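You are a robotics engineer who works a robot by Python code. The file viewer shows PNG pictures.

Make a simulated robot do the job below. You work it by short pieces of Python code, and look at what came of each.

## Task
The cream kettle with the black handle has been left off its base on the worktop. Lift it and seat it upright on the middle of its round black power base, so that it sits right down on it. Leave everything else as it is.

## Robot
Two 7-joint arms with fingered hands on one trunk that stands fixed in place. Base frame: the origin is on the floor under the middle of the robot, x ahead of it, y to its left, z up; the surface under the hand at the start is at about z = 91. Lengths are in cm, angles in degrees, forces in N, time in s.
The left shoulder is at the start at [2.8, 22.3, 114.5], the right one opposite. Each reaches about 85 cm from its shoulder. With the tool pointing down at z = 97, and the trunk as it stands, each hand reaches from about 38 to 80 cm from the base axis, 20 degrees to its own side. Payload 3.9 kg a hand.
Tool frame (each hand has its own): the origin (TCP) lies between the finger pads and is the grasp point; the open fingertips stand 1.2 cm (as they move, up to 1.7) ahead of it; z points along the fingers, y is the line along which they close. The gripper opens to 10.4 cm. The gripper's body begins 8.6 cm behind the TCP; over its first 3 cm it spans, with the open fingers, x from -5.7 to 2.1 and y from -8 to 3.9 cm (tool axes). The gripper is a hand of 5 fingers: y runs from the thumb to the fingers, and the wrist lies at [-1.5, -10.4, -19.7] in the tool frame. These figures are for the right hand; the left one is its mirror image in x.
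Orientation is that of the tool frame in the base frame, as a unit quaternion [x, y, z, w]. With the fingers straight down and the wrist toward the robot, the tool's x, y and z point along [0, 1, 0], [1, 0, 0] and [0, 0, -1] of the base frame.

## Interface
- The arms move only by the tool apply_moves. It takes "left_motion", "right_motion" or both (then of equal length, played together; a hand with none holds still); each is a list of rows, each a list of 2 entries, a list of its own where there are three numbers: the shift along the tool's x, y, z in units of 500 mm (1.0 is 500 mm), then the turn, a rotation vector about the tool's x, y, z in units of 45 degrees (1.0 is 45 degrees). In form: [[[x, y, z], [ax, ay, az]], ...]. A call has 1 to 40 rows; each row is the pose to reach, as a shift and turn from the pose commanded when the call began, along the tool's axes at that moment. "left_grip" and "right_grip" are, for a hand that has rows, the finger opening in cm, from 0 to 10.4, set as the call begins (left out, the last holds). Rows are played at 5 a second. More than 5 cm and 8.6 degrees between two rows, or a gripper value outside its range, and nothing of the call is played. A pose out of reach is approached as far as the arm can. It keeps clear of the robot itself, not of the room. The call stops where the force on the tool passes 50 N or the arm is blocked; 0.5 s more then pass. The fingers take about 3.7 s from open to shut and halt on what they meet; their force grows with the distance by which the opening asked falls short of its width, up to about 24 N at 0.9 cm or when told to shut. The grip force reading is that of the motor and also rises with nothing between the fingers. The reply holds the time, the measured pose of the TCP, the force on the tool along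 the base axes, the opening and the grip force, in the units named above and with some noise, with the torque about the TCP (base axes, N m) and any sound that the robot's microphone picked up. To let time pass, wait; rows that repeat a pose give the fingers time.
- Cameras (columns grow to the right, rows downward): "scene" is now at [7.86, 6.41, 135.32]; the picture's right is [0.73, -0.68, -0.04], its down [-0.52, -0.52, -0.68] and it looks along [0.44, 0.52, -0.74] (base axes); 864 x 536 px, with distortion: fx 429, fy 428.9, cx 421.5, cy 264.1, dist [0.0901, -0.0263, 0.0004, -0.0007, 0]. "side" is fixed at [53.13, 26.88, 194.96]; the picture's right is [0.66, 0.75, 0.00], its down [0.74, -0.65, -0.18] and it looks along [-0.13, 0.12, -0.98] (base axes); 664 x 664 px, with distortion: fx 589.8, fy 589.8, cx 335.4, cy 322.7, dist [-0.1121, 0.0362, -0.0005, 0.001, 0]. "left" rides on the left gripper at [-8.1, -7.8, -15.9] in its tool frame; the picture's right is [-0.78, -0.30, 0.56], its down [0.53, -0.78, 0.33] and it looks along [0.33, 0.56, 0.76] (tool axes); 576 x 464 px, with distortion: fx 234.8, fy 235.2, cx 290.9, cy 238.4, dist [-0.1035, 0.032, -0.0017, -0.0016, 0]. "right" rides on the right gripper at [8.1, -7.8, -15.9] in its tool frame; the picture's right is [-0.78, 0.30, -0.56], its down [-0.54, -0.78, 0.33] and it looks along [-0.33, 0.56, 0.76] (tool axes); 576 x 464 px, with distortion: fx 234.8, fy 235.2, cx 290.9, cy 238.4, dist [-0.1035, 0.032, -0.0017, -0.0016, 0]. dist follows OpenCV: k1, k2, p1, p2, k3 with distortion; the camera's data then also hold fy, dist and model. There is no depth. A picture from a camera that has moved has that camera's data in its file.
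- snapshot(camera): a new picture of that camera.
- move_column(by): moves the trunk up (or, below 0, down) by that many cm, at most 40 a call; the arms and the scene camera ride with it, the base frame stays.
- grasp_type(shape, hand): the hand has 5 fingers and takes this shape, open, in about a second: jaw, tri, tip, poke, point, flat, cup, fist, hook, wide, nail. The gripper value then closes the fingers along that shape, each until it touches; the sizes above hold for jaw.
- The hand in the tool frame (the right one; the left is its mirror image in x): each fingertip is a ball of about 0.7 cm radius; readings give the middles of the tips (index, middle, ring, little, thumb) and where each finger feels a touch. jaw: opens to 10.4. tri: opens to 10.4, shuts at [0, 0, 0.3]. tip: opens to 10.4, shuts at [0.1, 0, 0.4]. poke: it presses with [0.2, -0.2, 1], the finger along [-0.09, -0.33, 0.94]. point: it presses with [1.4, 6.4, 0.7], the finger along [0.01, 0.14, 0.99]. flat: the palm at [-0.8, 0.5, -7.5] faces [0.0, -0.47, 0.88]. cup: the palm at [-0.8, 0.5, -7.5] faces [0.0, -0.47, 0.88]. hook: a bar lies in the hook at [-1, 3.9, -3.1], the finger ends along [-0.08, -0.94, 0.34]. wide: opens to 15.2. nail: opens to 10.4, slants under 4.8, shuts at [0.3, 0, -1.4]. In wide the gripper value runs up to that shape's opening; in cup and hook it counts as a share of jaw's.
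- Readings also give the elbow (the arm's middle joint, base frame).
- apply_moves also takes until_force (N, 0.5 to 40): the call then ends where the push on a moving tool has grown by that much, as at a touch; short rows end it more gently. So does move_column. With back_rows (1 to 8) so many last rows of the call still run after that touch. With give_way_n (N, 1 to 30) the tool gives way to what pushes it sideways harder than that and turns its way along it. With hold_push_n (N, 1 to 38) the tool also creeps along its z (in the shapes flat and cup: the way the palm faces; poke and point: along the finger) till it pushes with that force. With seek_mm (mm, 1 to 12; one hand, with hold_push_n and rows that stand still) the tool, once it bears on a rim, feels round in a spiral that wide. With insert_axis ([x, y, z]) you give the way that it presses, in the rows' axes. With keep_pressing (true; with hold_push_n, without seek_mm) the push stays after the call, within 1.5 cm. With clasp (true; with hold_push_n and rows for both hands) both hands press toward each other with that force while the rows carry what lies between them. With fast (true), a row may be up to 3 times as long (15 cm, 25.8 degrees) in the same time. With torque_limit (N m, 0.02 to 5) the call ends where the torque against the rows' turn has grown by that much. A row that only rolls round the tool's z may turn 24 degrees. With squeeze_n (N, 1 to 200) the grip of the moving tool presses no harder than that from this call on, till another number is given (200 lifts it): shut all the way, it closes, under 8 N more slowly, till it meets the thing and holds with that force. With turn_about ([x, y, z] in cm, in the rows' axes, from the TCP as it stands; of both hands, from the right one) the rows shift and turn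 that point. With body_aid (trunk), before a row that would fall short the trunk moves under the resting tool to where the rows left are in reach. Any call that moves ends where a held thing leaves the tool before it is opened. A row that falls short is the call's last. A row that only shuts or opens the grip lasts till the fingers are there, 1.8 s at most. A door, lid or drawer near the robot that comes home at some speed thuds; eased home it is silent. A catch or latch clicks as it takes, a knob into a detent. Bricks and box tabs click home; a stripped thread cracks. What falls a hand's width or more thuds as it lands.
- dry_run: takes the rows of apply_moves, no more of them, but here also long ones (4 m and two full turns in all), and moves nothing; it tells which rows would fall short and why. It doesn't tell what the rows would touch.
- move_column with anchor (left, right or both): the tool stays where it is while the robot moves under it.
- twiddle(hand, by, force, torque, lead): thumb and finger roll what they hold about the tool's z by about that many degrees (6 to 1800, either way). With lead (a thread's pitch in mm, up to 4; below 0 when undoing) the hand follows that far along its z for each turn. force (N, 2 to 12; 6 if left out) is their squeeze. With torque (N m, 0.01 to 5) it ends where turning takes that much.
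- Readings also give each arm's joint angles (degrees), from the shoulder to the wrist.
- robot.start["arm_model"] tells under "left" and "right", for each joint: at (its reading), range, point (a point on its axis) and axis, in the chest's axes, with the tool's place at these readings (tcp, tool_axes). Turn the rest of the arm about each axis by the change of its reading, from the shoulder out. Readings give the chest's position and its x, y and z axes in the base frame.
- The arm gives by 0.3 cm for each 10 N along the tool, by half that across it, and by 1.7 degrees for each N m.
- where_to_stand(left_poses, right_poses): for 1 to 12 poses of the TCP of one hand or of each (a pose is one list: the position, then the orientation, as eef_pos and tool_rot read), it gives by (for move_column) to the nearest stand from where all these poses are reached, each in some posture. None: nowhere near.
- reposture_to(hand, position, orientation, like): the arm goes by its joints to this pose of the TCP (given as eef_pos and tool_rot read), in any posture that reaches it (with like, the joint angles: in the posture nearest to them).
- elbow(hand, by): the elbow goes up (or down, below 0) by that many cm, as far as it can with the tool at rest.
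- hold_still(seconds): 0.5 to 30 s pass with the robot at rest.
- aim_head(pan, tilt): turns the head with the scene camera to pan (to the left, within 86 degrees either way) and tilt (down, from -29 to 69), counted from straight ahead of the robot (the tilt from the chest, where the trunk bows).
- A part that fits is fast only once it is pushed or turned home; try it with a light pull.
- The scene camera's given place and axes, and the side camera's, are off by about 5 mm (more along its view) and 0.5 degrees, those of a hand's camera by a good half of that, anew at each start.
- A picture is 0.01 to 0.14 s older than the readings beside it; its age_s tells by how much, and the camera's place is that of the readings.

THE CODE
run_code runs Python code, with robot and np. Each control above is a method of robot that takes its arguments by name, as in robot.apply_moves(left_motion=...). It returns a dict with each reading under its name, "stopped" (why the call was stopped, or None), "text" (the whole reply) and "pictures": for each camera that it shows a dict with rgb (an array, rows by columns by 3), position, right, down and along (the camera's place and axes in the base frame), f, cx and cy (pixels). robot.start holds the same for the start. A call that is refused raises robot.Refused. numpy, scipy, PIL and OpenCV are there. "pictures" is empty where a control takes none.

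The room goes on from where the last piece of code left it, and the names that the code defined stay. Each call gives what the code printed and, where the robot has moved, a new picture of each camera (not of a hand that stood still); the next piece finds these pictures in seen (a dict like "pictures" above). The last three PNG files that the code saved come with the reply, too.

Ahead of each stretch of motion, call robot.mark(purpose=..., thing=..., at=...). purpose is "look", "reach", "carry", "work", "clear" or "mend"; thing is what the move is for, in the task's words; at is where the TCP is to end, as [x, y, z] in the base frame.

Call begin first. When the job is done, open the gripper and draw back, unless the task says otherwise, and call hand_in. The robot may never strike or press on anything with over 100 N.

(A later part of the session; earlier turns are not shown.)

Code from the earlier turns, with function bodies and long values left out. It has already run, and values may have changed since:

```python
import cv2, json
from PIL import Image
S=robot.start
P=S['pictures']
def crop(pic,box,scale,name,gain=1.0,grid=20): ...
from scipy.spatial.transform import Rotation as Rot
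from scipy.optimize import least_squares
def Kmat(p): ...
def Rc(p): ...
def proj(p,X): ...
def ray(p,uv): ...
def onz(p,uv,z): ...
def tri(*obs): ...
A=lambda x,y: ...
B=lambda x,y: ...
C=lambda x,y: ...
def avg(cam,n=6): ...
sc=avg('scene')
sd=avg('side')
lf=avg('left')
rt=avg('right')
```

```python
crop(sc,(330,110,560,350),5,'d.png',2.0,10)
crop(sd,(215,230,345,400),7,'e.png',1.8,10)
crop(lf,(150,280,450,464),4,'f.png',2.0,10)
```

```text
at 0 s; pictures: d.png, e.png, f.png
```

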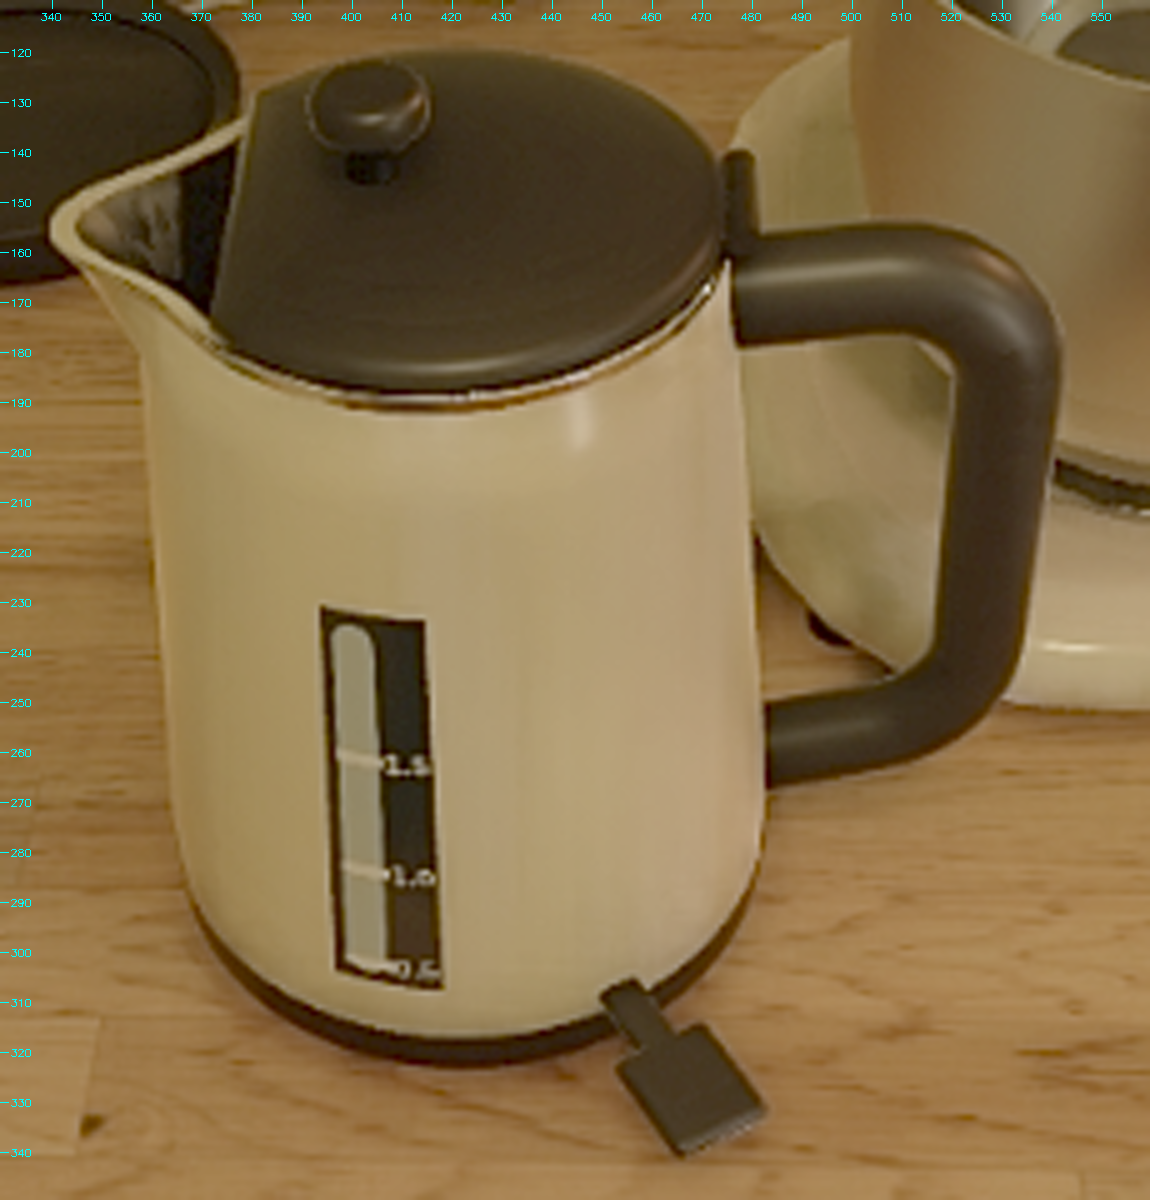

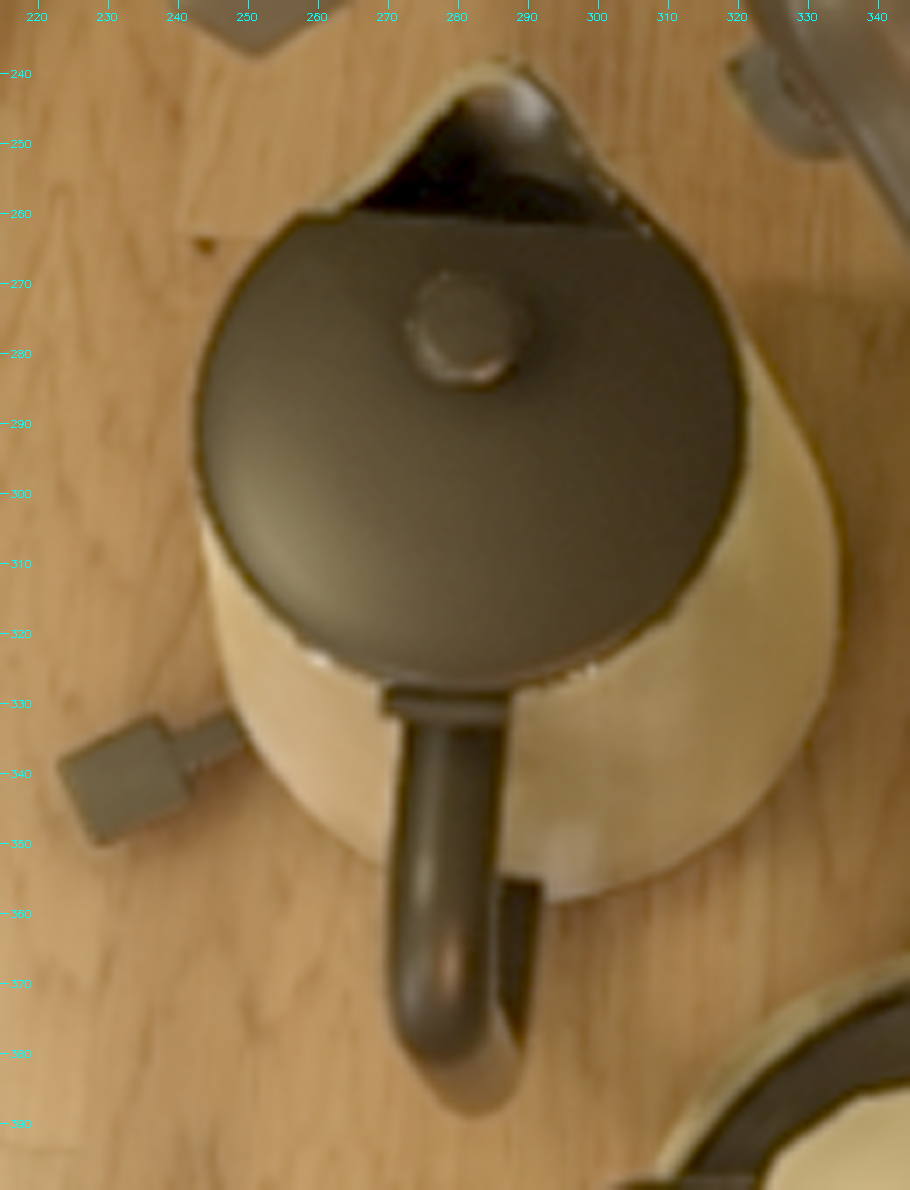

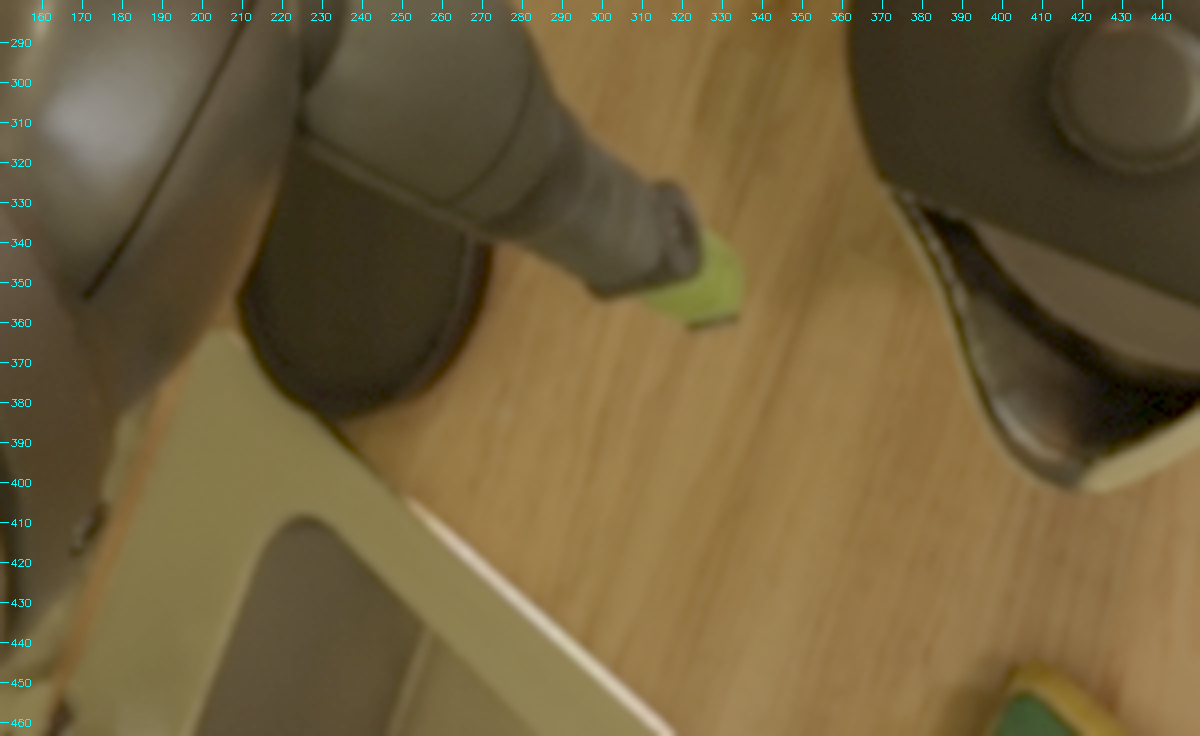

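```python
def mk(x0,y0,s): return lambda x,y:(x0+x/s-.5,y0+y/s-.5)
a1=mk(500,20,3);b1=mk(0,20,3);c1=mk(160,350,2.8);d1=mk(330,110,5);e1=mk(215,230,7);f1=mk(150,280,4)
a0=mk(270,90,8);b0=mk(420,165,8)
cams={'sc':sc,'sd':sd,'lf':lf,'rt':rt}
pts={ # name:(on table, obs)
'knotA':(1,{'sc':d1(92,1127),'sd':e1(205,245),'lf':C(951,833)}),
'knotB':(1,{'sc':a1(676,961),'sd':c1(175,451),'rt':b1(586,748)}),
'knotC':(1,{'sc':a1(788,1077),'sd':c1(98,471),'rt':b1(632,809)}),
'pl1':(1,{'sc':a1(402,809),'sd':c1(304,331),'rt':b1(431,661)}),
'pl2':(1,{'sc':a1(433,887),'sd':c1(238,328),'rt':b1(445,729)}),
'pl3':(1,{'sc':a1(585,668),'sd':c1(430,514),'rt':b1(565,526)}),
'pl4':(1,{'sc':a1(139,974),'sd':c1(186,123),'rt':b1(196,869)}),
'logo':(0,{'sc':a1(891,571),'sd':c1(487,763),'rt':b1(727,457)}),
'T':(0,{'sd':c1(189,858),'rt':b1(863,637)}),
'lev1':(0,{'sc':d1(766,1108),'sd':e1(98,846),'lf':C(1070,442)}),
'lev2':(0,{'sc':d1(682,1150),'sd':e1(56,765),'lf':C(1107,499)}),
'knob':(0,{'sc':d1(368,93),'sd':e1(464,326),'lf':C(713,509)}),
'lidc1':(0,{'sc':d1(213,322),'sd':e1(300,214),'lf':C(880,710)}),
'lidc2':(0,{'sc':d1(256,98),'sd':e1(655,238),'lf':C(537,575)}),
}
circ={
'baserim':{'sc':[a0(*q) for q in [(91,370),(130,282),(200,222),(300,172),(420,140),(540,131),(660,140),(760,172),(830,220),(862,290),(520,533),(400,543),(280,528),(180,492)]],
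           'sd':[b0(*q) for q in [(500,130),(640,155),(780,250),(870,370),(903,510),(880,660),(770,795),(650,855),(520,869),(380,835),(250,745),(165,620),(134,480),(175,315),(260,210),(370,148)]],
           'lf':[f1(*q) for q in [(238,300),(255,355),(300,402),(345,417)]]},
'basebot':{'sc':[a0(*q) for q in [(135,520),(190,570),(280,604),(400,620),(500,616),(590,602)]],'sd':[b0(*q) for q in [(250,778),(380,860),(500,888)]]},
'basein':{'sc':[a0(*q) for q in [(147,380),(190,302),(280,238),(400,195),(540,178),(660,189),(760,230),(815,300)]],'sd':[b0(*q) for q in [(490,184),(620,208),(740,290),(820,410),(843,530),(815,650),(350,212),(250,280)]]},
'lid':{'sc':[d1(*q) for q in [(300,370),(430,393),(560,376),(660,325),(715,250)]],
       'sd':[e1(*q) for q in [(195,420),(215,320),(260,250),(205,510),(260,600),(350,668),(560,678),(660,615),(725,520),(746,410),(720,305)]],
       'lf':[C(*q) for q in [(510,470),(530,385),(600,305),(690,268),(880,292),(960,355),(1020,440),(1040,530),(1010,620),(950,680)]]},
'kbot':{'sc':[d1(*q) for q in [(200,935),(250,995),(340,1046),(460,1067),(570,1052),(690,990),(740,930)]]},
}
init={'baserim':[44,71,94,8.8],'basebot':[44,71,91,8.6],'basein':[44,71,93,7.8],'lid':[33,34,111,5.7],'kbot':[33,34,91,7.5]}
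names=list(pts);cn=list(cams)
def adj(p,d):
    q=dict(p);R=Rot.from_rotvec(np.radians(d[3:6])).as_matrix()
    q['position']=p['position']+d[:3]
    for k in('right','down','along'):q[k]=R@p[k]
    return q
def unpack(x):
    cs={n:adj(cams[n],x[6*i:6*i+6]) for i,n in enumerate(cn)}
    o=24;X={n:x[o+3*i:o+3*i+3] for i,n in enumerate(names)};o+=3*len(names)
    zt,bx,by,zr,rr,rb,zi,ri,kx,ky,zl,rl,rk=x[o:]
    Cc={'baserim':[bx,by,zr,rr],'basebot':[bx,by,zt,rb],'basein':[bx,by,zi,ri],'lid':[kx,ky,zl,rl],'kbot':[kx,ky,zt,rk]}
    return cs,X,zt,Cc
def cres(p,uv,c):
    X=onz(p,uv,c[2]);v=X[:2]-c[:2];n=np.linalg.norm(v);u=v/n
    Y=np.r_[c[:2]+u*c[3],c[2]];t=np.r_[-u[1],u[0],0]
    a,b=proj(p,[Y,Y+t*.01]);t2=(b-a)/np.linalg.norm(b-a);e=np.array(uv)-a
    return t2[0]*e[1]-t2[1]*e[0]
def res(x):
    cs,X,zt,Cc=unpack(x);r=[]
    for i,n in enumerate(cn):
        s=1 if n in('sc','sd') else .55
        r+=list(x[6*i:6*i+3]/(.35*s))+list(x[6*i+3:6*i+6]/(.32*s))
    for n,(t,ob) in pts.items():
        for c,uv in ob.items(): r+=list((proj(cs[c],X[n])[0]-uv)/(0.6 if not n.startswith('lid') else 1.5))
        if t:r.append((X[n][2]-zt)/.02)
    for n,ob in circ.items():
        for c,L in ob.items():
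            for uv in L:r.append(cres(cs[c],uv,np.array(Cc[n]))/.8)
    r.append((zt-91)/.5)
    return np.array(r)
x0=np.r_[np.zeros(24),np.concatenate([tri(*[(cams[c],uv) for c,uv in pts[n][1].items()])[0] for n in names]),[91,44,71,94,8.8,8.6,93,7.8,33,34,111,5.7,7.5]]
sol=least_squares(res,x0,loss='soft_l1')
cs,X,zt,Cc=unpack(sol.x)
np.set_printoptions(suppress=True,precision=2,linewidth=150)
print(sol.x[:24].reshape(4,6));print(zt);print({k:np.round(v,2) for k,v in Cc.items()});print(X);print(np.std(sol.fun),np.abs(sol.fun).max())
cov=np.linalg.inv(sol.jac.T@sol.jac);print(np.sqrt(np.diag(cov))[-13:])
```

```text
[[-0.17  0.06  0.1  -0.57 -0.15 -0.02]
 [ 0.03  0.13 -0.33  0.5  -0.01  0.12]
 [-0.07  0.08  0.21  0.03  0.09  0.12]
 [ 0.12 -0.18 -0.1  -0.11 -0.04 -0.27]]
90.91921175367965
{'baserim': array([43.85, 72.55, 92.95,  8.9 ]), 'basebot': array([43.85, 72.55, 90.92,  8.84]), 'basein': array([43.85, 72.55, 92.28,  7.8 ]), 'lid': array([ 32.76,  35.23, 110.52,   5.83]), 'kbot': array([32.76, 35.23, 90.92,  7.72])}
{'knotA': array([19.85, 35.  , 90.92]), 'knotB': array([50.7 ,  4.2 , 90.92]), 'knotC': array([48.56, -0.26, 90.92]), 'pl1': array([50.48, 14.82, 90.92]), 'pl2': array([47.55, 11.91, 90.92]), 'pl3': array([63.78, 13.46, 90.92]), 'pl4': array([35.76, 17.52, 90.92]), 'logo': array([76.66,  6.75, 92.73]), 'T': array([ 69.21, -10.02,  93.13]), 'lev1': array([30.65, 22.93, 93.17]), 'lev2': array([28.47, 23.52, 93.11]), 'knob': array([ 31.79,  36.08, 113.24]), 'lidc1': array([ 27.  ,  35.39, 110.73]), 'lidc2': array([ 32.48,  40.81, 110.92])}
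0.5069231929485428 1.7782152929804778
[0.31 0.24 0.37 0.34 0.06 0.14 0.36 0.1  0.16 0.18 0.23 0.04 0.09]
at 0 s; pictures: none, as the robot has not moved
```

```python
dcam={n:sol.x[6*i:6*i+6].copy() for i,n in enumerate(cn)}
SC,SD,LF,RT=[cs[n] for n in cn]
K0=np.array([32.76,35.23,90.92]);B0=np.array([43.85,72.55,90.92])
for q in [(455,730),(440,950),(437,1020)]: 
    v=onz(SD,e1(*q),109.3)-K0;print('handle top',v,np.degrees(np.arctan2(v[1],v[0])),np.hypot(*v[:2]))
v=onz(LF,C(808,150),109.3)-K0;print(v,np.degrees(np.arctan2(v[1],v[0])))
v=onz(SD,e1(497,62),110.6)-K0;print('spout',v,np.degrees(np.arctan2(v[1],v[0])),np.hypot(*v[:2]))
v=(X['lev1']+X['lev2'])/2-K0;print('lever',v,np.degrees(np.arctan2(v[1],v[0])),np.hypot(*v[:2]))
print('width',np.linalg.norm(onz(SD,e1(394,850),109.3)-onz(SD,e1(499,856),109.3)))
ha=np.radians(-44.5);hd=np.array([np.cos(ha),np.sin(ha),0]);hn=np.array([-hd[1],hd[0],0])
def onplane(p,uv,P0,n):
    d=ray(p,uv);return p['position']+d*((P0-p['position'])@n)/(d@n)
for nm,L in {'outer':[(760,232),(900,222),(990,245),(1045,310),(1061,370),(1045,520),(1025,660),(980,725),(900,765),(768,788)],'inner':[(738,345),(900,333),(952,378),(945,520),(932,655),(890,680),(766,703)],'mid':[(750,288),(900,277),(1006,375),(995,520),(978,655),(895,722),(767,745)]}.items():
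    print(nm,[((onplane(SC,d1(*q),K0,hn)-K0)@hd).round(1).item().__str__()+','+onplane(SC,d1(*q),K0,hn)[2].round(1).item().__str__() for q in L])
# counter frame
e=[onz(SD,q,zt) for q in [(226,118),(195,400),(171,660)]];print('edge',e)
w=[onz(SD,q,zt) for q in [(541,170),(542,300),(542,380),(539,650)]];print('wall',w)
print('dir',np.degrees(np.arctan2(*(w[-1]-w[0])[1::-1])))
G=lambda x,y:(x/1.7-.5,y/1.7-.5)
print('mixer handle L',tri((SC,(597,30)),(SD,G(512,688)),))
print('mixer handle R',tri((SC,(678,25)),(SD,G(509,772)),(RT,b1(290,128))))
print('tap',tri((SC,(157,127)),(SD,G(855,120))))
```

```text
handle top [ 4.6  -4.46 18.38] -44.096848596459566 6.4024907738085
handle top [ 7.92 -7.7  18.38] -44.215940375603004 11.043914206103365
handle top [ 8.98 -8.7  18.38] -44.0720804916681 12.502122123036427
[ 7.15 -7.28 18.38] -45.503617645375684
spout [-5.57  5.52 19.68] 135.26757617838282 7.845052755952247
lever [ -3.2  -12.01   2.22] -104.91328948755273 12.4238821447399
width 2.199426232511707
outer ['6.5,109.9', '9.4,110.1', '11.2,109.5', '12.6,107.9', '13.2,106.3', '13.6,102.0', '13.9,97.5', '13.1,95.2', '11.3,93.7', '7.9,92.8']
inner ['6.3,107.1', '9.7,107.3', '10.9,106.1', '11.3,102.1', '11.6,97.7', '10.7,96.8', '7.7,96.0']
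mid ['6.4,108.6', '9.5,108.8', '12.1,106.2', '12.5,102.1', '12.7,97.7', '11.0,95.3', '7.8,94.5']
edge [array([-5.43, 51.25, 90.92]), array([33.08, 12.71, 90.92]), array([ 63.96, -18.51,  90.92])]
wall [array([42.79, 89.87, 90.92]), array([60.87, 71.55, 90.92]), array([71.23, 61.17, 90.92]), array([104.02,  28.89,  90.92])]
dir -44.8779690022859
mixer handle L (array([ 47.76,  26.73, 119.57]), [0.3, 0.3])
mixer handle R (array([ 52.43,  22.21, 119.63]), [0.04, 0.05, 0.01])
tap (array([22.29, 99.9 , 90.92]), [0.24, 0.24])
at 0 s; pictures: none, as the robot has not moved
```

```python
U=np.array([1,-1,0])/2**.5;V=np.array([1,1,0])/2**.5;Z=np.array([0,0,1.])
W=np.array([U,V,Z]) # base->uvz
uv=lambda p:np.array(p)@W.T
xy=lambda p:np.array(p,float)@W
AM=S['arm_model']
def fk(q,side='left',chest=None,axes=None):
    m=AM[side];chest=np.array(S['chest position'] if chest is None else chest);Ax=np.array(S['chest axes'] if axes is None else axes).T
    R=np.eye(3);t=np.zeros(3);J=[]
    for i in range(7):
        p=np.array(m['point'][i]);a=np.array(m['axis'][i]);a=a/np.linalg.norm(a)
        J.append(R@p+t)
        Ri=cv2.Rodrigues(a*np.radians(q[i]-m['at'][i]))[0]
        t=t+R@(p-Ri@p);R=R@Ri
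    return chest+Ax@(R@np.array(m['tcp'])+t),Ax@R@np.array(m['tool_axes']).T,chest+np.array(J)@Ax.T
q0=np.array(S['left_joint angles']);print(fk(q0))
rng=np.array(AM['left']['range'])
def ik(p,R,qi,dz=0,side='left',mar=4,reg=0.002):
    ch=np.array(S['chest position'])+[0,0,dz]
    def f(q):
        a,b,_=fk(q,side,ch);return np.r_[a-p,30*cv2.Rodrigues(R.T@b)[0].ravel(),reg*(q-qi)]
    s=least_squares(f,np.clip(qi,rng[:,0]+mar+.1,rng[:,1]-mar-.1),bounds=(rng[:,0]+mar,rng[:,1]-mar),max_nfev=60)
    return s.x,np.linalg.norm(s.fun[:6]),fk(s.x,side,ch)[2]
def Rside(th):
    t=np.radians(th);z=np.cos(t)*U+np.sin(t)*V;x=-Z;return np.array([x,np.cross(z,x),z]).T
bar=K0+12.5*hd;bar[2]=102
print('bar uv',uv(bar),'K',uv(K0),'B',uv(B0))
rs=np.random.RandomState(0)
for dz in (0,12):
  for th in (60,75,90,105,120,135):
    R=Rside(th);p=bar-R@np.array([1.7,1.5,-5.3]);out=[]
    for k in range(8):
        qi=q0 if k==0 else rs.uniform(rng[:,0],rng[:,1])
        q,e,J=ik(p,R,qi,dz)
        if e<.2:out.append((k,q.round(0),J[3].round(0)))
    print(dz,th,len(out),'wrist',(p+R@[1.5,-10.4,-19.7]).round(0))
    for o in out[:3]:print('    ',*o)
# inside of kettle
for z in (92,94,97,100,103):print(z,[np.linalg.norm((onz(LF,C(*q),z)-K0)[:2]).round(2) for q in [(595,603),(630,655),(690,692),(760,711)]])
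```

```text
(array([ 37.65,  44.06, 114.11]), array([[ 0.,  1., -0.],
       [ 1., -0.,  0.],
       [ 0., -0., -1.]]), array([[  2.8 ,  15.38, 114.53],
       [  2.8 ,  22.33, 114.53],
       [  2.44,  32.13, 115.19],
       [  3.23,  54.98, 117.88],
       [ 11.26,  53.22, 123.36],
       [ 27.2 ,  45.54, 133.84],
       [ 30.52,  45.55, 129.44]]))
bar uv [ 10.75  48.19 102.  ] K [-1.75 48.08 90.92] B [-20.29  82.31  90.92]
0 60 4 wrist [ 31.  11. 102.]
     0 [  30.   24.  -45.  125.  -62. -111.  146.] [18. 34. 88.]
     2 [  30.   24.  -45.  125.  -62. -111.  146.] [18. 34. 88.]
     6 [ 18.   9. -30. 125. -73. -92. 138.] [12. 26. 83.]
0 75 3 wrist [ 35.   9. 102.]
     0 [  28.   11.  -37.  115.  -77. -111.  141.] [18. 28. 86.]
     2 [ 22.   1. -27. 115. -85. -98. 139.] [15. 22. 84.]
     6 [ 18.  -8. -21. 115.  89.  88. -42.] [13. 17. 84.]
0 90 6 wrist [ 40.   8. 102.]
     0 [  29.    1.  -28.  105.  -91. -111.  140.] [19. 22. 86.]
     1 [ 23. -17. -12. 105.  75.  91. -37.] [15. 12. 86.]
     2 [ 22. -19. -11. 105.  73.  89. -36.] [15. 11. 86.]
0 105 3 wrist [ 45.   8. 102.]
     0 [  32.  -10.  -16.   94. -105. -111.  144.] [20. 16. 87.]
     4 [  32.  -10.  -16.   94. -105. -111.  144.] [20. 16. 87.]
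     7 [ 32. -10. -16.  94.  75. 111. -36.] [20. 16. 87.]
0 120 0 wrist [ 49.   9. 102.]
0 135 0 wrist [ 54.  12. 102.]
12 60 4 wrist [ 31.  11. 102.]
     0 [  20.   25.  -49.  112.  -64. -106.  168.] [13. 35. 98.]
     1 [ 25.  29. -56. 112. 120. 111.  -9.] [14. 37. 99.]
     3 [ -3. -19.  -7. 112. -98. -53. 160.] [ 1. 11. 96.]
12 75 4 wrist [ 35.   9. 102.]
     0 [  20.   15.  -42.  102.  -73. -111.  164.] [14. 29. 96.]
     2 [  5. -19.  -8. 102.  76.  71. -17.] [ 6. 11. 96.]
     3 [  5. -19.  -8. 102.  76.  71. -17.] [ 6. 11. 96.]
12 90 3 wrist [ 40.   8. 102.]
     0 [  21.    2.  -29.   92.  -87. -111.  163.] [14. 22. 96.]
     2 [ 14. -19.  -7.  92.  73.  88. -14.] [10. 12. 96.]
     7 [ 14. -19.  -7.  92.  73.  88. -14.] [10. 11. 97.]
12 105 4 wrist [ 45.   8. 102.]
     0 [  24.  -11.  -13.   81. -101. -111.  166.] [16. 16. 97.]
     2 [  24.  -11.  -13.   81. -101. -111.  166.] [16. 16. 97.]
     4 [  24.  -11.  -13.   81. -101. -111.  166.] [16. 16. 97.]
12 120 0 wrist [ 49.   9. 102.]
12 135 0 wrist [ 54.  12. 102.]
92 [np.float64(8.06), np.float64(8.22), np.float64(8.01), np.float64(7.93)]
94 [np.float64(7.69), np.float64(7.89), np.float64(7.74), np.float64(7.68)]
97 [np.float64(7.15), np.float64(7.41), np.float64(7.32), np.float64(7.3)]
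100 [np.float64(6.62), np.float64(6.93), np.float64(6.91), np.float64(6.92)]
103 [np.float64(6.09), np.float64(6.46), np.float64(6.51), np.float64(6.54)]
at 0 s; pictures: none, as the robot has not moved
```

```python
def pose_for(th,by,bz,ztcp=104.5,barp=None):
    R=Rside(th);b=(bar if barp is None else barp).copy();p=b-R@np.array([0,by,bz]);p[2]=ztcp;return p,R
def pl(p,R):return [float(a) for a in np.r_[p,Rot.from_matrix(R).as_quat()]]
for th in (45,60,75,85,95):
    for by,bz in ((2,3),(2,-1),(1.5,-5.3)):
        p,R=pose_for(th,by,bz)
        r=robot.where_to_stand(left_poses=[pl(p,R)])
        print(th,by,bz,p,r['text'][:200])
def family(p,R,dz=12.5,q2s=(-5,5,15,25,35,50,70),seed=(20,10,-30,100,90,90,-15)):
    ch=np.array(S['chest position'])+[0,0,dz];qi=np.array(seed,float)
    for q2 in q2s:
        def f(q):
            a,b,_=fk(q,'left',ch);return np.r_[a-p,30*cv2.Rodrigues(R.T@b)[0].ravel(),q[1]-q2]
        s=least_squares(f,qi);qi=s.x;J=fk(qi,'left',ch)[2]
        print('   ',qi.round(0),'err %.2f'%np.linalg.norm(s.fun),'elbow',J[3].round(0),'uv',uv(J[3]).round(0))
for th,by,bz in ((80,2,3),(80,2,-1),(60,2,3),(60,1.5,-5.3),(45,1.5,-5.3)):
    print(th,by,bz);family(*pose_for(th,by,bz))
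```

```text
45 2 3 [ 38.68  24.47 104.5 ] by: None
45 2 -1 [ 42.68  24.47 104.5 ] by: 0.0
45 1.5 -5.3 [ 46.98  24.97 104.5 ] by: 0.0
60 2 3 [ 39.3   23.76 104.5 ] by: 0.0
60 2 -1 [ 43.16  24.8  104.5 ] by: 0.0
60 1.5 -5.3 [ 47.18  26.39 104.5 ] by: 0.0
75 2 3 [ 40.08  23.24 104.5 ] by: 0.0
75 2 -1 [ 43.54  25.24 104.5 ] by: 0.0
75 1.5 -5.3 [ 47.02  27.82 104.5 ] by: 0.0
85 2 3 [ 40.66  23.01 104.5 ] by: 0.0
85 2 -1 [ 43.73  25.58 104.5 ] by: 0.0
85 1.5 -5.3 [ 46.7   28.73 104.5 ] by: 0.0
95 2 3 [ 41.28  22.88 104.5 ] by: 0.0
95 2 -1 [ 43.85  25.95 104.5 ] by: 0.0
95 1.5 -5.3 [ 46.23  29.56 104.5 ] by: 0.0
80 2 3
    [  5.  -5. -32. 106.  82. 102. -20.] err 0.00 elbow [ 5. 18. 95.] uv [-9. 17. 95.]
    [ 13.   5. -43. 106.  91. 116. -21.] err 0.00 elbow [ 9. 24. 95.] uv [-10.  24.  95.]
    [ 25.  15. -58. 106. 104. 133. -19.] err 0.00 elbow [15. 29. 98.] uv [-10.  32.  98.]
    [ 52.  24. -90. 108. 149. 156.  11.] err 1.12 elbow [ 26.  34. 107.] uv [ -6.  42. 107.]
    [ 51.  33. -90. 115. 148. 152.  11.] err 5.63 elbow [ 24.  38. 108.] uv [-10.  44. 108.]
    [ 49.  45. -90. 126. 148. 145.  13.] err 11.99 elbow [ 20.  44. 110.] uv [-17.  46. 110.]
    [ 48.  63. -90. 139. 152. 131.  17.] err 19.45 elbow [ 14.  51. 115.] uv [-26.  46. 115.]
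80 2 -1
    [  8.  -5. -27. 103.  85.  98. -20.] err 0.00 elbow [ 7. 19. 95.] uv [-8. 18. 95.]
    [ 15.   5. -37. 103.  94. 111. -20.] err 0.00 elbow [11. 24. 95.] uv [-9. 25. 95.]
    [ 25.  15. -51. 103. 106. 125. -17.] err 0.00 elbow [15. 29. 98.] uv [-10.  32.  98.]
    [ 48.  25. -81. 103. 142. 148.   5.] err 0.00 elbow [ 25.  34. 106.] uv [ -7.  42. 106.]
    [ 55.  33. -90. 111. 156. 148.  15.] err 4.30 elbow [ 25.  39. 109.] uv [-10.  45. 109.]
    [ 54.  46. -90. 122. 155. 141.  16.] err 10.74 elbow [ 21.  44. 111.] uv [-16.  47. 111.]
    [ 52.  63. -90. 135. 157. 128.  18.] err 18.41 elbow [ 15.  51. 116.] uv [-25.  47. 116.]
60 2 3
    [-13.  -5. -25. 122.  84.  72. -19.] err 0.00 elbow [-5. 19. 95.] uv [-16.  10.  95.]
    [ -7.   5. -32. 122.  90.  85. -20.] err 0.00 elbow [-2. 24. 95.] uv [-18.  16.  95.]
    [  0.  15. -42. 122.  97.  98. -19.] err 0.00 elbow [ 3. 30. 95.] uv [-19.  23.  95.]
    [ 13.  25. -56. 122. 105. 114. -16.] err 0.00 elbow [ 9. 35. 97.] uv [-18.  31.  97.]
    [ 43.  35. -90. 123. 132. 140.   3.] err 0.63 elbow [ 21.  39. 105.] uv [-13.  43. 105.]
    [ 42.  48. -90. 131. 134. 131.   7.] err 6.49 elbow [ 17.  45. 108.] uv [-20.  44. 108.]
    [ 40.  66. -90. 141. 138. 118.  14.] err 13.43 elbow [ 12.  51. 115.] uv [-28.  45. 115.]
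60 1.5 -5.3
    [  0.  -5. -17. 112.  92.  68. -22.] err 0.00 elbow [ 3. 19. 94.] uv [-11.  15.  94.]
    [  4.   5. -25. 112.  99.  80. -21.] err 0.00 elbow [ 5. 24. 94.] uv [-14.  21.  94.]
    [ 10.  15. -35. 112. 106.  92. -18.] err 0.00 elbow [ 8. 30. 95.] uv [-15.  27.  95.]
    [ 20.  25. -49. 112. 116. 106. -13.] err 0.00 elbow [12. 35. 98.] uv [-16.  33.  98.]
    [ 41.  35. -76. 112. 136. 124.   2.] err 0.00 elbow [ 20.  40. 105.] uv [-14.  42. 105.]
    [ 52.  48. -90. 121. 148. 123.  13.] err 5.66 elbow [ 20.  45. 111.] uv [-18.  46. 111.]
    [ 52.  65. -90. 132. 150. 109.  16.] err 13.14 elbow [ 14.  51. 117.] uv [-26.  46. 117.]
45 1.5 -5.3
    [ -8.  -5. -12. 120. 101.  49. -27.] err 0.00 elbow [-2. 19. 95.] uv [-15.  12.  95.]
    [ -5.   5. -19. 120. 105.  60. -24.] err 0.00 elbow [-0. 25. 94.] uv [-17.  17.  94.]
    [ -0.  15. -27. 120. 109.  71. -20.] err 0.00 elbow [ 2. 30. 95.] uv [-19.  23.  95.]
    [  6.  25. -37. 120. 114.  83. -15.] err 0.00 elbow [ 6. 35. 97.] uv [-21.  29.  97.]
    [ 18.  35. -52. 120. 122.  96.  -8.] err 0.00 elbow [ 11.  40. 100.] uv [-21.  36. 100.]
    [ 49.  49. -90. 123. 142. 113.  12.] err 2.54 elbow [ 19.  46. 111.] uv [-19.  46. 111.]
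    [ 49.  67. -90. 133. 144.  98.  16.] err 9.88 elbow [ 13.  52. 117.] uv [-27.  46. 117.]
at 0 s; pictures: scene, side
```

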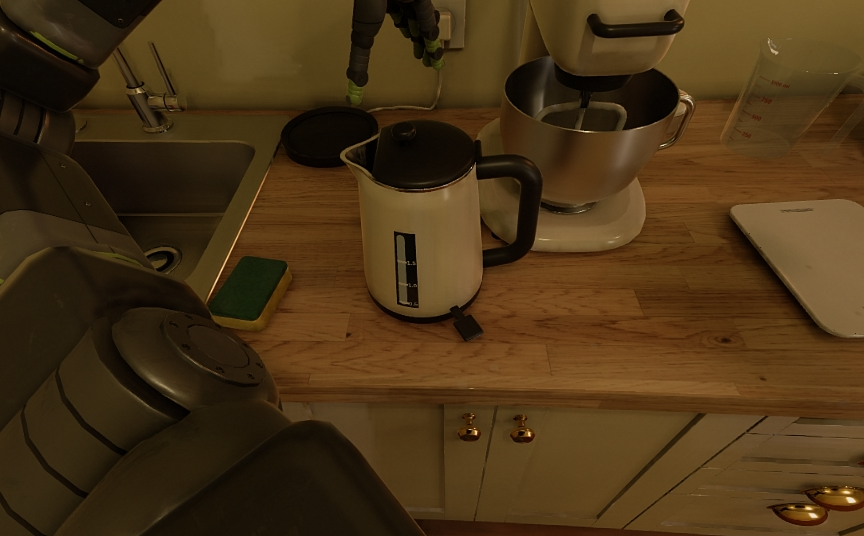

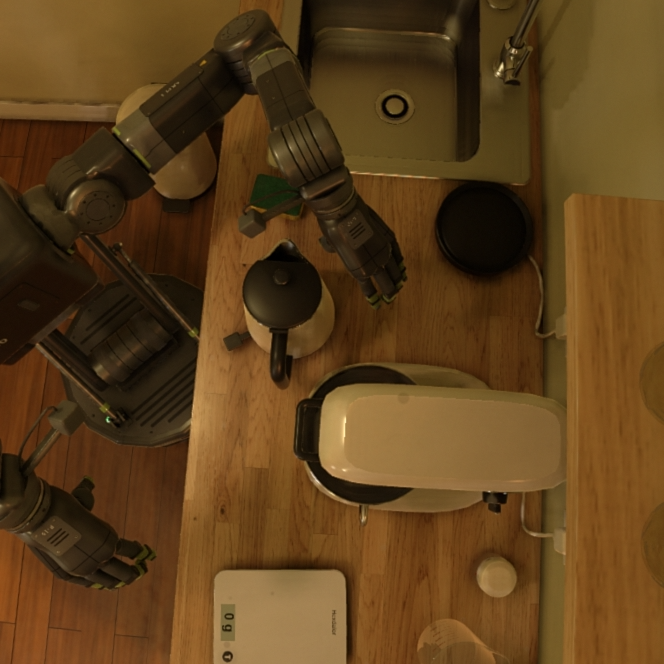

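```python
pg,Rg=pose_for(60,2,-5.0)
kin=Rg.T@(K0-pg)
def hand_for(Kp,yaw):
    R=Rot.from_euler('z',yaw,degrees=True).as_matrix()@Rg;return np.array(Kp)-R@kin,R
seedn=(10,15,-35,112,-74,-92,162)
print('grasp');family(pg,Rg,q2s=(5,15,25),seed=seedn)
for yaw in (0,-15,-30,-50):
    p,R=hand_for(B0+[0,0,1.5],yaw);print('dest',yaw,p,uv(p+R@[1.5,-10.4,-19.7]));family(p,R,q2s=(15,25,35,45,55),seed=seedn)
for f,yaw in ((.3,-5),(.6,-12)):
    p,R=hand_for(K0*(1-f)+B0*f+[0,0,6],yaw);print('mid',f,yaw,p);family(p,R,q2s=(5,15,25,35,45),seed=seedn)
# mixer model check
def overlay(pic,curves,name,scale=2,box=None,gain=1.6):
    h,w=pic['rgb'].shape[:2];box=box or (0,0,w,h)
    im=pic['rgb'][box[1]:box[3],box[0]:box[2]].astype(float);im=np.clip(255*(im/255)**(1/gain),0,255).astype(np.uint8)
    im=cv2.resize(im,None,fx=scale,fy=scale,interpolation=cv2.INTER_CUBIC)
    for c in curves:
        c=np.atleast_2d(c);ok=((c-pic['position'])@pic['along'])>0.45*np.linalg.norm(c-pic['position'],axis=1)
        if not ok.any():continue
        for q in proj(pic,c[ok]):
            cv2.circle(im,(int(round((q[0]-box[0]+.5)*scale-.5)),int(round((q[1]-box[1]+.5)*scale-.5))),1 if len(c)>8 else 3,(0,255,255),-1)
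    Image.fromarray(im).save(name)
def ring(c,z,r,n=60):
    t=np.linspace(0,2*np.pi,n,endpoint=False);return np.c_[c[0]+r*np.cos(t),c[1]+r*np.sin(t),np.full(n,z)]
ob={'SC':[a1(*q) for q in [(16,205),(60,280),(170,325),(280,336),(420,322),(510,280),(540,225),(500,170),(80,125)]],'SD':[c1(*q) for q in [(440,110),(500,62),(590,42),(680,68),(440,365),(500,412),(580,431),(670,412)]],'RT':[b1(*q) for q in [(20,330),(130,362),(230,371),(360,350),(440,290),(455,210),(410,125)]]}
s=least_squares(lambda c:[cres(globals()[k],q,c) for k,L in ob.items() for q in L],[57,32,109,11]);bowl=s.x;print('bowl',bowl,uv(bowl[:3]),np.std(s.fun))
```

```text
grasp
    [  4.   5. -27. 112. -81. -81. 159.] err 0.00 elbow [ 5. 24. 94.] uv [-14.  21.  94.]
    [ 11.  15. -37. 112. -74. -93. 162.] err 0.00 elbow [ 8. 30. 96.] uv [-15.  27.  96.]
    [  21.   25.  -51.  112.  -64. -107.  167.] err 0.00 elbow [13. 35. 98.] uv [-15.  34.  98.]
dest 0 [ 58.11  63.15 106.  ] [ -4.41  63.49 104.5 ]
    [ 27.  15.  30.  77. -54. -24. 142.] err 0.00 elbow [17. 32. 99.] uv [-11.  34.  99.]
    [ 22.  25.  17.  77. -53. -33. 156.] err 0.00 elbow [ 14.  37. 100.] uv [-16.  36. 100.]
    [ 20.  35.   4.  77. -49. -42. 168.] err 0.00 elbow [ 12.  41. 102.] uv [-20.  38. 102.]
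    [ 21.  45. -10.  77. -43. -50. 178.] err 0.00 elbow [ 12.  45. 105.] uv [-24.  40. 105.]
    [ 26.  55. -28.  77. -36. -57. 189.] err 0.00 elbow [ 12.  49. 110.] uv [-26.  43. 110.]
dest -15 [ 55.19  59.78 106.  ] [ -9.82  60.01 104.5 ]
    [ 17.  15.  35.  88.   1. -18.  93.] err 0.00 elbow [12. 32. 97.] uv [-14.  31.  97.]
    [ 11.  25.  24.  88. -22. -21. 130.] err 0.00 elbow [ 9. 37. 98.] uv [-20.  32.  98.]
    [  7.  35.  14.  88. -35. -26. 156.] err 0.00 elbow [  6.  42. 101.] uv [-25.  34. 101.]
    [  5.  45.   5.  88. -40. -33. 173.] err 0.00 elbow [  5.  46. 104.] uv [-28.  36. 104.]
    [  5.  55.  -7.  88. -41. -40. 187.] err 0.00 elbow [  5.  49. 108.] uv [-31.  38. 108.]
dest -30 [ 51.5   57.28 106.  ] [-15.95  58.06 104.5 ]
    [ 12.  15.  43.  93.  55. -29.  44.] err 0.00 elbow [ 9. 32. 96.] uv [-17.  29.  96.]
    [  3.  25.  33.  93.  46. -18.  66.] err 0.00 elbow [ 4. 37. 98.] uv [-23.  29.  98.]
    [ -3.  35.  25.  93.  15. -11. 110.] err 0.00 elbow [  2.  42. 101.] uv [-28.  31. 101.]
    [ -8.  45.  17.  93. -31. -13. 167.] err 0.00 elbow [  0.  46. 104.] uv [-32.  33. 104.]
    [-12.  55.   9.  93. -50. -20. 197.] err 0.00 elbow [ -0.  49. 109.] uv [-35.  35. 109.]
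dest -50 [ 45.82  55.58 106.  ] [-24.5   58.04 104.5 ]
    [  15.   15.   60.   90. -103.   62.  201.] err 0.00 elbow [10. 32. 97.] uv [-16.  30.  97.]
    [  1.  25.  47.  90. -88.  44. 204.] err 0.00 elbow [ 3. 38. 98.] uv [-25.  28.  98.]
    [-10.  35.  38.  90. -70.  30. 199.] err 0.00 elbow [ -2.  42. 101.] uv [-31.  29. 101.]
    [-19.  45.  30.  90. -42.  19. 181.] err 0.00 elbow [ -4.  46. 106.] uv [-36.  30. 106.]
    [-27.  55.  24.  90.   8.  15. 141.] err 0.00 elbow [ -5.  50. 110.] uv [-38.  32. 110.]
mid 0.3 -5 [ 49.48  35.82 110.5 ]
    [  5.   5.  -4. 122. -63. -60. 142.] err 0.00 elbow [ 5. 25. 94.] uv [-14.  22.  94.]
    [  6.  15. -10. 122. -60. -70. 147.] err 0.00 elbow [ 6. 30. 95.] uv [-17.  26.  95.]
    [  9.  25. -18. 122. -56. -79. 154.] err 0.00 elbow [ 7. 36. 97.] uv [-20.  30.  97.]
    [ 13.  35. -27. 122. -51. -88. 160.] err 0.00 elbow [  9.  40. 100.] uv [-22.  35. 100.]
    [ 22.  45. -41. 122. -45. -98. 169.] err 0.00 elbow [ 12.  45. 105.] uv [-23.  40. 105.]
mid 0.6 -12 [ 51.41  45.46 110.5 ]
    [  7.   5.  19. 117. -34. -38. 121.] err 0.00 elbow [ 7. 26. 95.] uv [-13.  23.  95.]
    [  4.  15.  13. 117. -38. -45. 135.] err 0.00 elbow [ 5. 31. 96.] uv [-18.  26.  96.]
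    [  3.  25.   6. 117. -40. -52. 146.] err 0.00 elbow [ 4. 36. 97.] uv [-23.  29.  97.]
    [  2.  35.  -1. 117. -40. -59. 156.] err 0.00 elbow [  4.  41. 100.] uv [-26.  32. 100.]
    [  3.  45.  -8. 117. -38. -66. 166.] err 0.00 elbow [  5.  45. 104.] uv [-29.  35. 104.]
bowl [ 56.72  31.01 109.82   9.84] [ 18.18  62.03 109.82] 0.7184690786125183
at 0 s; pictures: none, as the robot has not moved
```

```python
def dbox(p,lo,hi):
    d=np.maximum(np.maximum(np.array(lo)-p,p-np.array(hi)),0);return np.linalg.norm(d,axis=-1)
def dseg(p,a,b):
    a=np.array(a,float);b=np.array(b,float);t=np.clip((p-a)@(b-a)/((b-a)@(b-a)),0,1);return np.linalg.norm(p-a-t[:,None]*(b-a),axis=-1)
def dcyl(p,c,r,z1):
    return np.hypot(np.maximum(np.linalg.norm(p[:,:2]-np.array(c[:2]),axis=1)-r,0),np.maximum(p[:,2]-z1,0))
handpts=[([-.6,5.9,.3],.9),([1.1,5.9,.4],.9),([2.8,6,0],.9),([4.3,5.7,-1.9],.9),([0,-6,.2],.9),([-.8,6.3,-4],1.1),([2.8,6.3,-4],1.1),([4.6,5.5,-5.5],1.1),([-.8,2.8,-7],1.6),([4.3,2.3,-7.5],1.6),([0,-4.8,-4],1.7),([0,-2.5,-9],2.6),([3.4,-2,-10],2.6),([1.5,-4,-12],3.5),([1.5,-7,-15.3],4.5),([-8.1,-7.8,-16.5],3)]
def spheres(q,dz,chest=None,axes=None):
    p,R,J=fk(q,'left',np.array(S['chest position'])+[0,0,dz] if chest is None else chest,axes)
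    c=[p+R@np.array(a) for a,_ in handpts];r=[b for _,b in handpts]
    for t in np.linspace(0,1,8):c.append(J[3]*(1-t)+J[5]*t);r.append(6 if t in(0,1) else 5)
    return np.array(c),np.array(r),p,R,J
def clear(q,dz,kettle=True,**kw):
    c,r,p,R,J=spheres(q,dz,**kw);u=uv(c);o={}
    o['top']=dbox(u,[-200,32.3,0],[200,200,91])
    if kettle:
        rr=np.interp(u[:,2],[91,95,110.5],[7.8,7.6,5.9]);o['ket']=dcyl(u,uv(K0),rr,113.3)
        o['hdl']=np.minimum(dseg(u,[10.9,48.2,96],[10.2,48.2,108]),dseg(u,[4,48.2,108.8],[9.5,48.2,108.8]))-1.1
        o['lev']=dseg(c,[30.8,27.7,93],[29.7,23.8,93.1])-1.3
    o['mix']=np.minimum.reduce([dbox(u,[11.3,54,112],[25,90,130]),dbox(u,[14,51.5,118],[22.5,55,121]),dcyl(u,[18.2,62],10,110)])
    o['spg']=dbox(u,[-24,37,91],[-13,48,94.5])
    z=np.array([0,0,dz])
    o['rh']=np.minimum.reduce([dseg(c,z+[33.2,-1.2,141.2],z+[41,-1,132])-5,dseg(c,z+[41,0,132],z+[37.7,.3,121.3])-1.8,dseg(c,z+[47,-1,129],z+[49.5,-1,123])-3,dseg(c,z+[35.8,8.2,137.6],z+[34,5,140])-3])
    return {k:round(float((v-r).min()),1) for k,v in o.items()},p,R,J
def simpath(qa,qb,dz,n=13,**kw):
    pa=fk(qa)[0];pb=fk(qb)[0]
    for t in np.linspace(0,1,n):
        q=qa*(1-t)+qb*t;o,p,R,J=clear(q,dz,**kw)
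        print('%.2f'%t,uv(p).round(0),'off %.0f'%dseg(fk(q)[0][None],pa,pb)[0],'el',uv(J[3]).round(0),o)
def ikq2(p,R,q2,seed,dz=12.5,chest=None,axes=None):
    ch=np.array(S['chest position'])+[0,0,dz] if chest is None else chest
    def f(q):
        a,b,_=fk(q,'left',ch,axes);return np.r_[a-p,30*cv2.Rodrigues(R.T@b)[0].ravel(),q[1]-q2]
    s=least_squares(f,np.array(seed,float));return s.x
for zt_,q2 in ((104.5,17),(112,22)):
    p,R=pose_for(60,3.3,4.5,zt_);q1=ikq2(p,R,q2,(0,15,-42,122,97,98,-19));print(q1,p);simpath(q0,q1,12.5)
```

```text
[  4.03  17.   -49.2  121.57  96.73 105.4  -19.2 ] [ 38.18  22.12 104.5 ]
0.00 [ -5.  58. 127.] off 0 el [-37.  41. 130.] {'top': 33.4, 'ket': 12.6, 'hdl': 20.3, 'lev': 35.0, 'mix': 9.7, 'spg': 31.8, 'rh': 23.2}
0.08 [  2.  58. 123.] off 5 el [-35.  43. 127.] {'top': 29.9, 'ket': 8.0, 'hdl': 14.0, 'lev': 30.1, 'mix': 2.9, 'spg': 28.4, 'rh': 23.3}
0.17 [  9.  57. 121.] off 9 el [-34.  43. 123.] {'top': 26.3, 'ket': 5.1, 'hdl': 9.6, 'lev': 26.6, 'mix': -1.1, 'spg': 24.5, 'rh': 23.9}
0.25 [ 14.  56. 120.] off 13 el [-33.  44. 120.] {'top': 22.7, 'ket': 6.5, 'hdl': 6.9, 'lev': 25.0, 'mix': -1.6, 'spg': 20.6, 'rh': 24.7}
0.33 [ 18.  54. 119.] off 15 el [-31.  43. 116.] {'top': 19.0, 'ket': 4.2, 'hdl': 6.8, 'lev': 25.1, 'mix': -1.6, 'spg': 16.7, 'rh': 24.6}
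0.42 [ 21.  52. 119.] off 17 el [-30.  43. 112.] {'top': 15.5, 'ket': -1.1, 'hdl': 4.4, 'lev': 20.3, 'mix': -2.3, 'spg': 12.8, 'rh': 22.6}
0.50 [ 23.  51. 119.] off 18 el [-28.  41. 109.] {'top': 12.1, 'ket': -5.5, 'hdl': -1.3, 'lev': 14.8, 'mix': -2.6, 'spg': 9.1, 'rh': 21.9}
0.58 [ 23.  51. 119.] off 18 el [-26.  39. 106.] {'top': 8.9, 'ket': -6.0, 'hdl': -3.4, 'lev': 9.9, 'mix': -1.6, 'spg': 5.6, 'rh': 22.6}
0.67 [ 22.  50. 118.] off 17 el [-25.  37. 103.] {'top': 6.0, 'ket': -2.9, 'hdl': -1.0, 'lev': 6.5, 'mix': -1.2, 'spg': 2.5, 'rh': 23.0}
0.75 [ 20.  50. 116.] off 14 el [-23.  35. 100.] {'top': 3.4, 'ket': 1.1, 'hdl': -1.0, 'lev': 4.5, 'mix': -1.1, 'spg': 0.4, 'rh': 22.5}
0.83 [ 17.  49. 113.] off 10 el [-22.  31.  98.] {'top': 1.3, 'ket': 4.1, 'hdl': -2.3, 'lev': 5.4, 'mix': -0.8, 'spg': 0.7, 'rh': 22.2}
0.92 [ 14.  46. 109.] off 6 el [-20.  28.  97.] {'top': 0.9, 'ket': 0.9, 'hdl': -0.9, 'lev': 7.8, 'mix': 3.0, 'spg': 3.1, 'rh': 22.1}
1.00 [ 11.  43. 105.] off 0 el [-18.  25.  95.] {'top': 2.8, 'ket': 0.1, 'hdl': 2.4, 'lev': 4.4, 'mix': 9.0, 'spg': 6.4, 'rh': 22.2}
[ 21.09  22.   -59.5  131.63 101.33 120.9  -33.36] [ 38.18  22.12 112.  ]
0.00 [ -5.  58. 127.] off 0 el [-37.  41. 130.] {'top': 33.4, 'ket': 12.6, 'hdl': 20.3, 'lev': 35.0, 'mix': 9.7, 'spg': 31.8, 'rh': 23.2}
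0.08 [  3.  58. 124.] off 5 el [-35.  42. 127.] {'top': 30.2, 'ket': 8.5, 'hdl': 14.3, 'lev': 30.4, 'mix': 2.4, 'spg': 28.6, 'rh': 22.9}
0.17 [ 10.  56. 123.] off 9 el [-34.  43. 124.] {'top': 26.9, 'ket': 6.4, 'hdl': 10.6, 'lev': 27.7, 'mix': -1.1, 'spg': 25.1, 'rh': 22.9}
0.25 [ 15.  54. 123.] off 13 el [-32.  44. 121.] {'top': 23.6, 'ket': 8.4, 'hdl': 8.9, 'lev': 27.1, 'mix': -1.6, 'spg': 21.5, 'rh': 23.1}
0.33 [ 19.  52. 124.] off 15 el [-31.  44. 117.] {'top': 20.4, 'ket': 5.8, 'hdl': 10.3, 'lev': 27.8, 'mix': -1.6, 'spg': 17.8, 'rh': 20.0}
0.42 [ 22.  50. 125.] off 18 el [-29.  44. 114.] {'top': 17.2, 'ket': 1.4, 'hdl': 6.6, 'lev': 22.8, 'mix': -2.0, 'spg': 14.3, 'rh': 17.3}
0.50 [ 23.  48. 127.] off 19 el [-27.  43. 111.] {'top': 14.2, 'ket': -2.2, 'hdl': 2.4, 'lev': 18.3, 'mix': -1.5, 'spg': 10.9, 'rh': 16.5}
0.58 [ 22.  48. 128.] off 19 el [-25.  42. 108.] {'top': 11.3, 'ket': -5.0, 'hdl': 0.9, 'lev': 14.7, 'mix': -1.1, 'spg': 7.8, 'rh': 16.6}
0.67 [ 21.  48. 127.] off 18 el [-23.  41. 106.] {'top': 8.6, 'ket': -2.3, 'hdl': 2.9, 'lev': 11.8, 'mix': -0.9, 'spg': 5.1, 'rh': 16.2}
0.75 [ 19.  48. 125.] off 15 el [-21.  39. 103.] {'top': 6.2, 'ket': 0.6, 'hdl': 5.8, 'lev': 10.0, 'mix': -0.5, 'spg': 2.7, 'rh': 17.3}
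0.83 [ 16.  47. 122.] off 11 el [-18.  37. 101.] {'top': 4.1, 'ket': 3.3, 'hdl': 4.9, 'lev': 9.2, 'mix': 0.5, 'spg': 0.6, 'rh': 16.7}
0.92 [ 14.  46. 117.] off 6 el [-16.  35.  99.] {'top': 2.3, 'ket': 1.3, 'hdl': 2.0, 'lev': 9.4, 'mix': 3.6, 'spg': -0.9, 'rh': 16.5}
1.00 [ 11.  43. 112.] off 0 el [-14.  33.  98.] {'top': 0.8, 'ket': 0.9, 'hdl': 0.6, 'lev': 10.1, 'mix': 8.6, 'spg': -0.5, 'rh': 16.8}
at 0 s; pictures: none, as the robot has not moved
```

```python
from scipy.spatial.transform import Slerp
cmd_p=np.array(S['left_eef_pos'],float);cmd_R=Rot.from_quat(S['left_tool_rot']).as_matrix()
def rows_of(poses,p0=None,R0=None):
    p0=cmd_p if p0 is None else p0;R0=cmd_R if R0 is None else R0
    return [[(R0.T@(np.array(p)-p0)/50).tolist(),(np.degrees(Rot.from_matrix(R0.T@R).as_rotvec())/45).tolist()] for p,R in poses]
def slerp(Ra,Rb,t):return Slerp([0,1],Rot.from_matrix([Ra,Rb]))(float(np.clip(t,0,1))).as_matrix()
off=np.array([0,0,-12.5])
ppre,Rpre=pose_for(60,3.3,4.5)
L=[(xy([1,48,124])+off,slerp(cmd_R,Rpre,.35)),(xy([9,42,118])+off,slerp(cmd_R,Rpre,.7)),(xy([11,41,108])+off,slerp(cmd_R,Rpre,.95)),(ppre+off,Rpre),(pg+off,Rg)]
for Kp,yaw in ((K0+[0,0,6],0),(K0*.5+B0*.5+[0,0,6],-8),(B0+[0,0,6],-15),(B0+[0,0,1.4],-15)):
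    p,R=hand_for(Kp,yaw);L.append((p+off,R))
r=robot.dry_run(left_motion=rows_of(L));print({k:v for k,v in r.items() if k!='pictures'})
```

```text
{'stopped': None, 'text': 'left hand would fall short: row 1, 2, 3, 4, 5, 6, 7, 8 (row 1: joint 4 at its end (1 is at the shoulder); short by 2.5 cm and 10.0 degrees; another posture of the arm reaches the last pose; with body_aid the robot looks for a place from which the rows are in reach)\nleft fingertips at the last pose, as now bent (base frame): [[55.5, 65.4, 94.0], [55.6, 65.5, 92.3], [55.2, 65.6, 90.6], [53.3, 65.3, 89.1], [55.4, 53.7, 93.4]]', 'left hand would fall short': 'row 1, 2, 3, 4, 5, 6, 7, 8 (row 1: joint 4 at its end (1 is at the shoulder); short by 2.5 cm and 10.0 degrees; another posture of the arm reaches the last pose; with body_aid the robot looks for a place from which the rows are in reach)', 'left fingertips at the last pose, as now bent (base frame)': [[55.5, 65.4, 94.0], [55.6, 65.5, 92.3], [55.2, 65.6, 90.6], [53.3, 65.3, 89.1], [55.4, 53.7, 93.4]]}
at 0 s; pictures: scene, side
```

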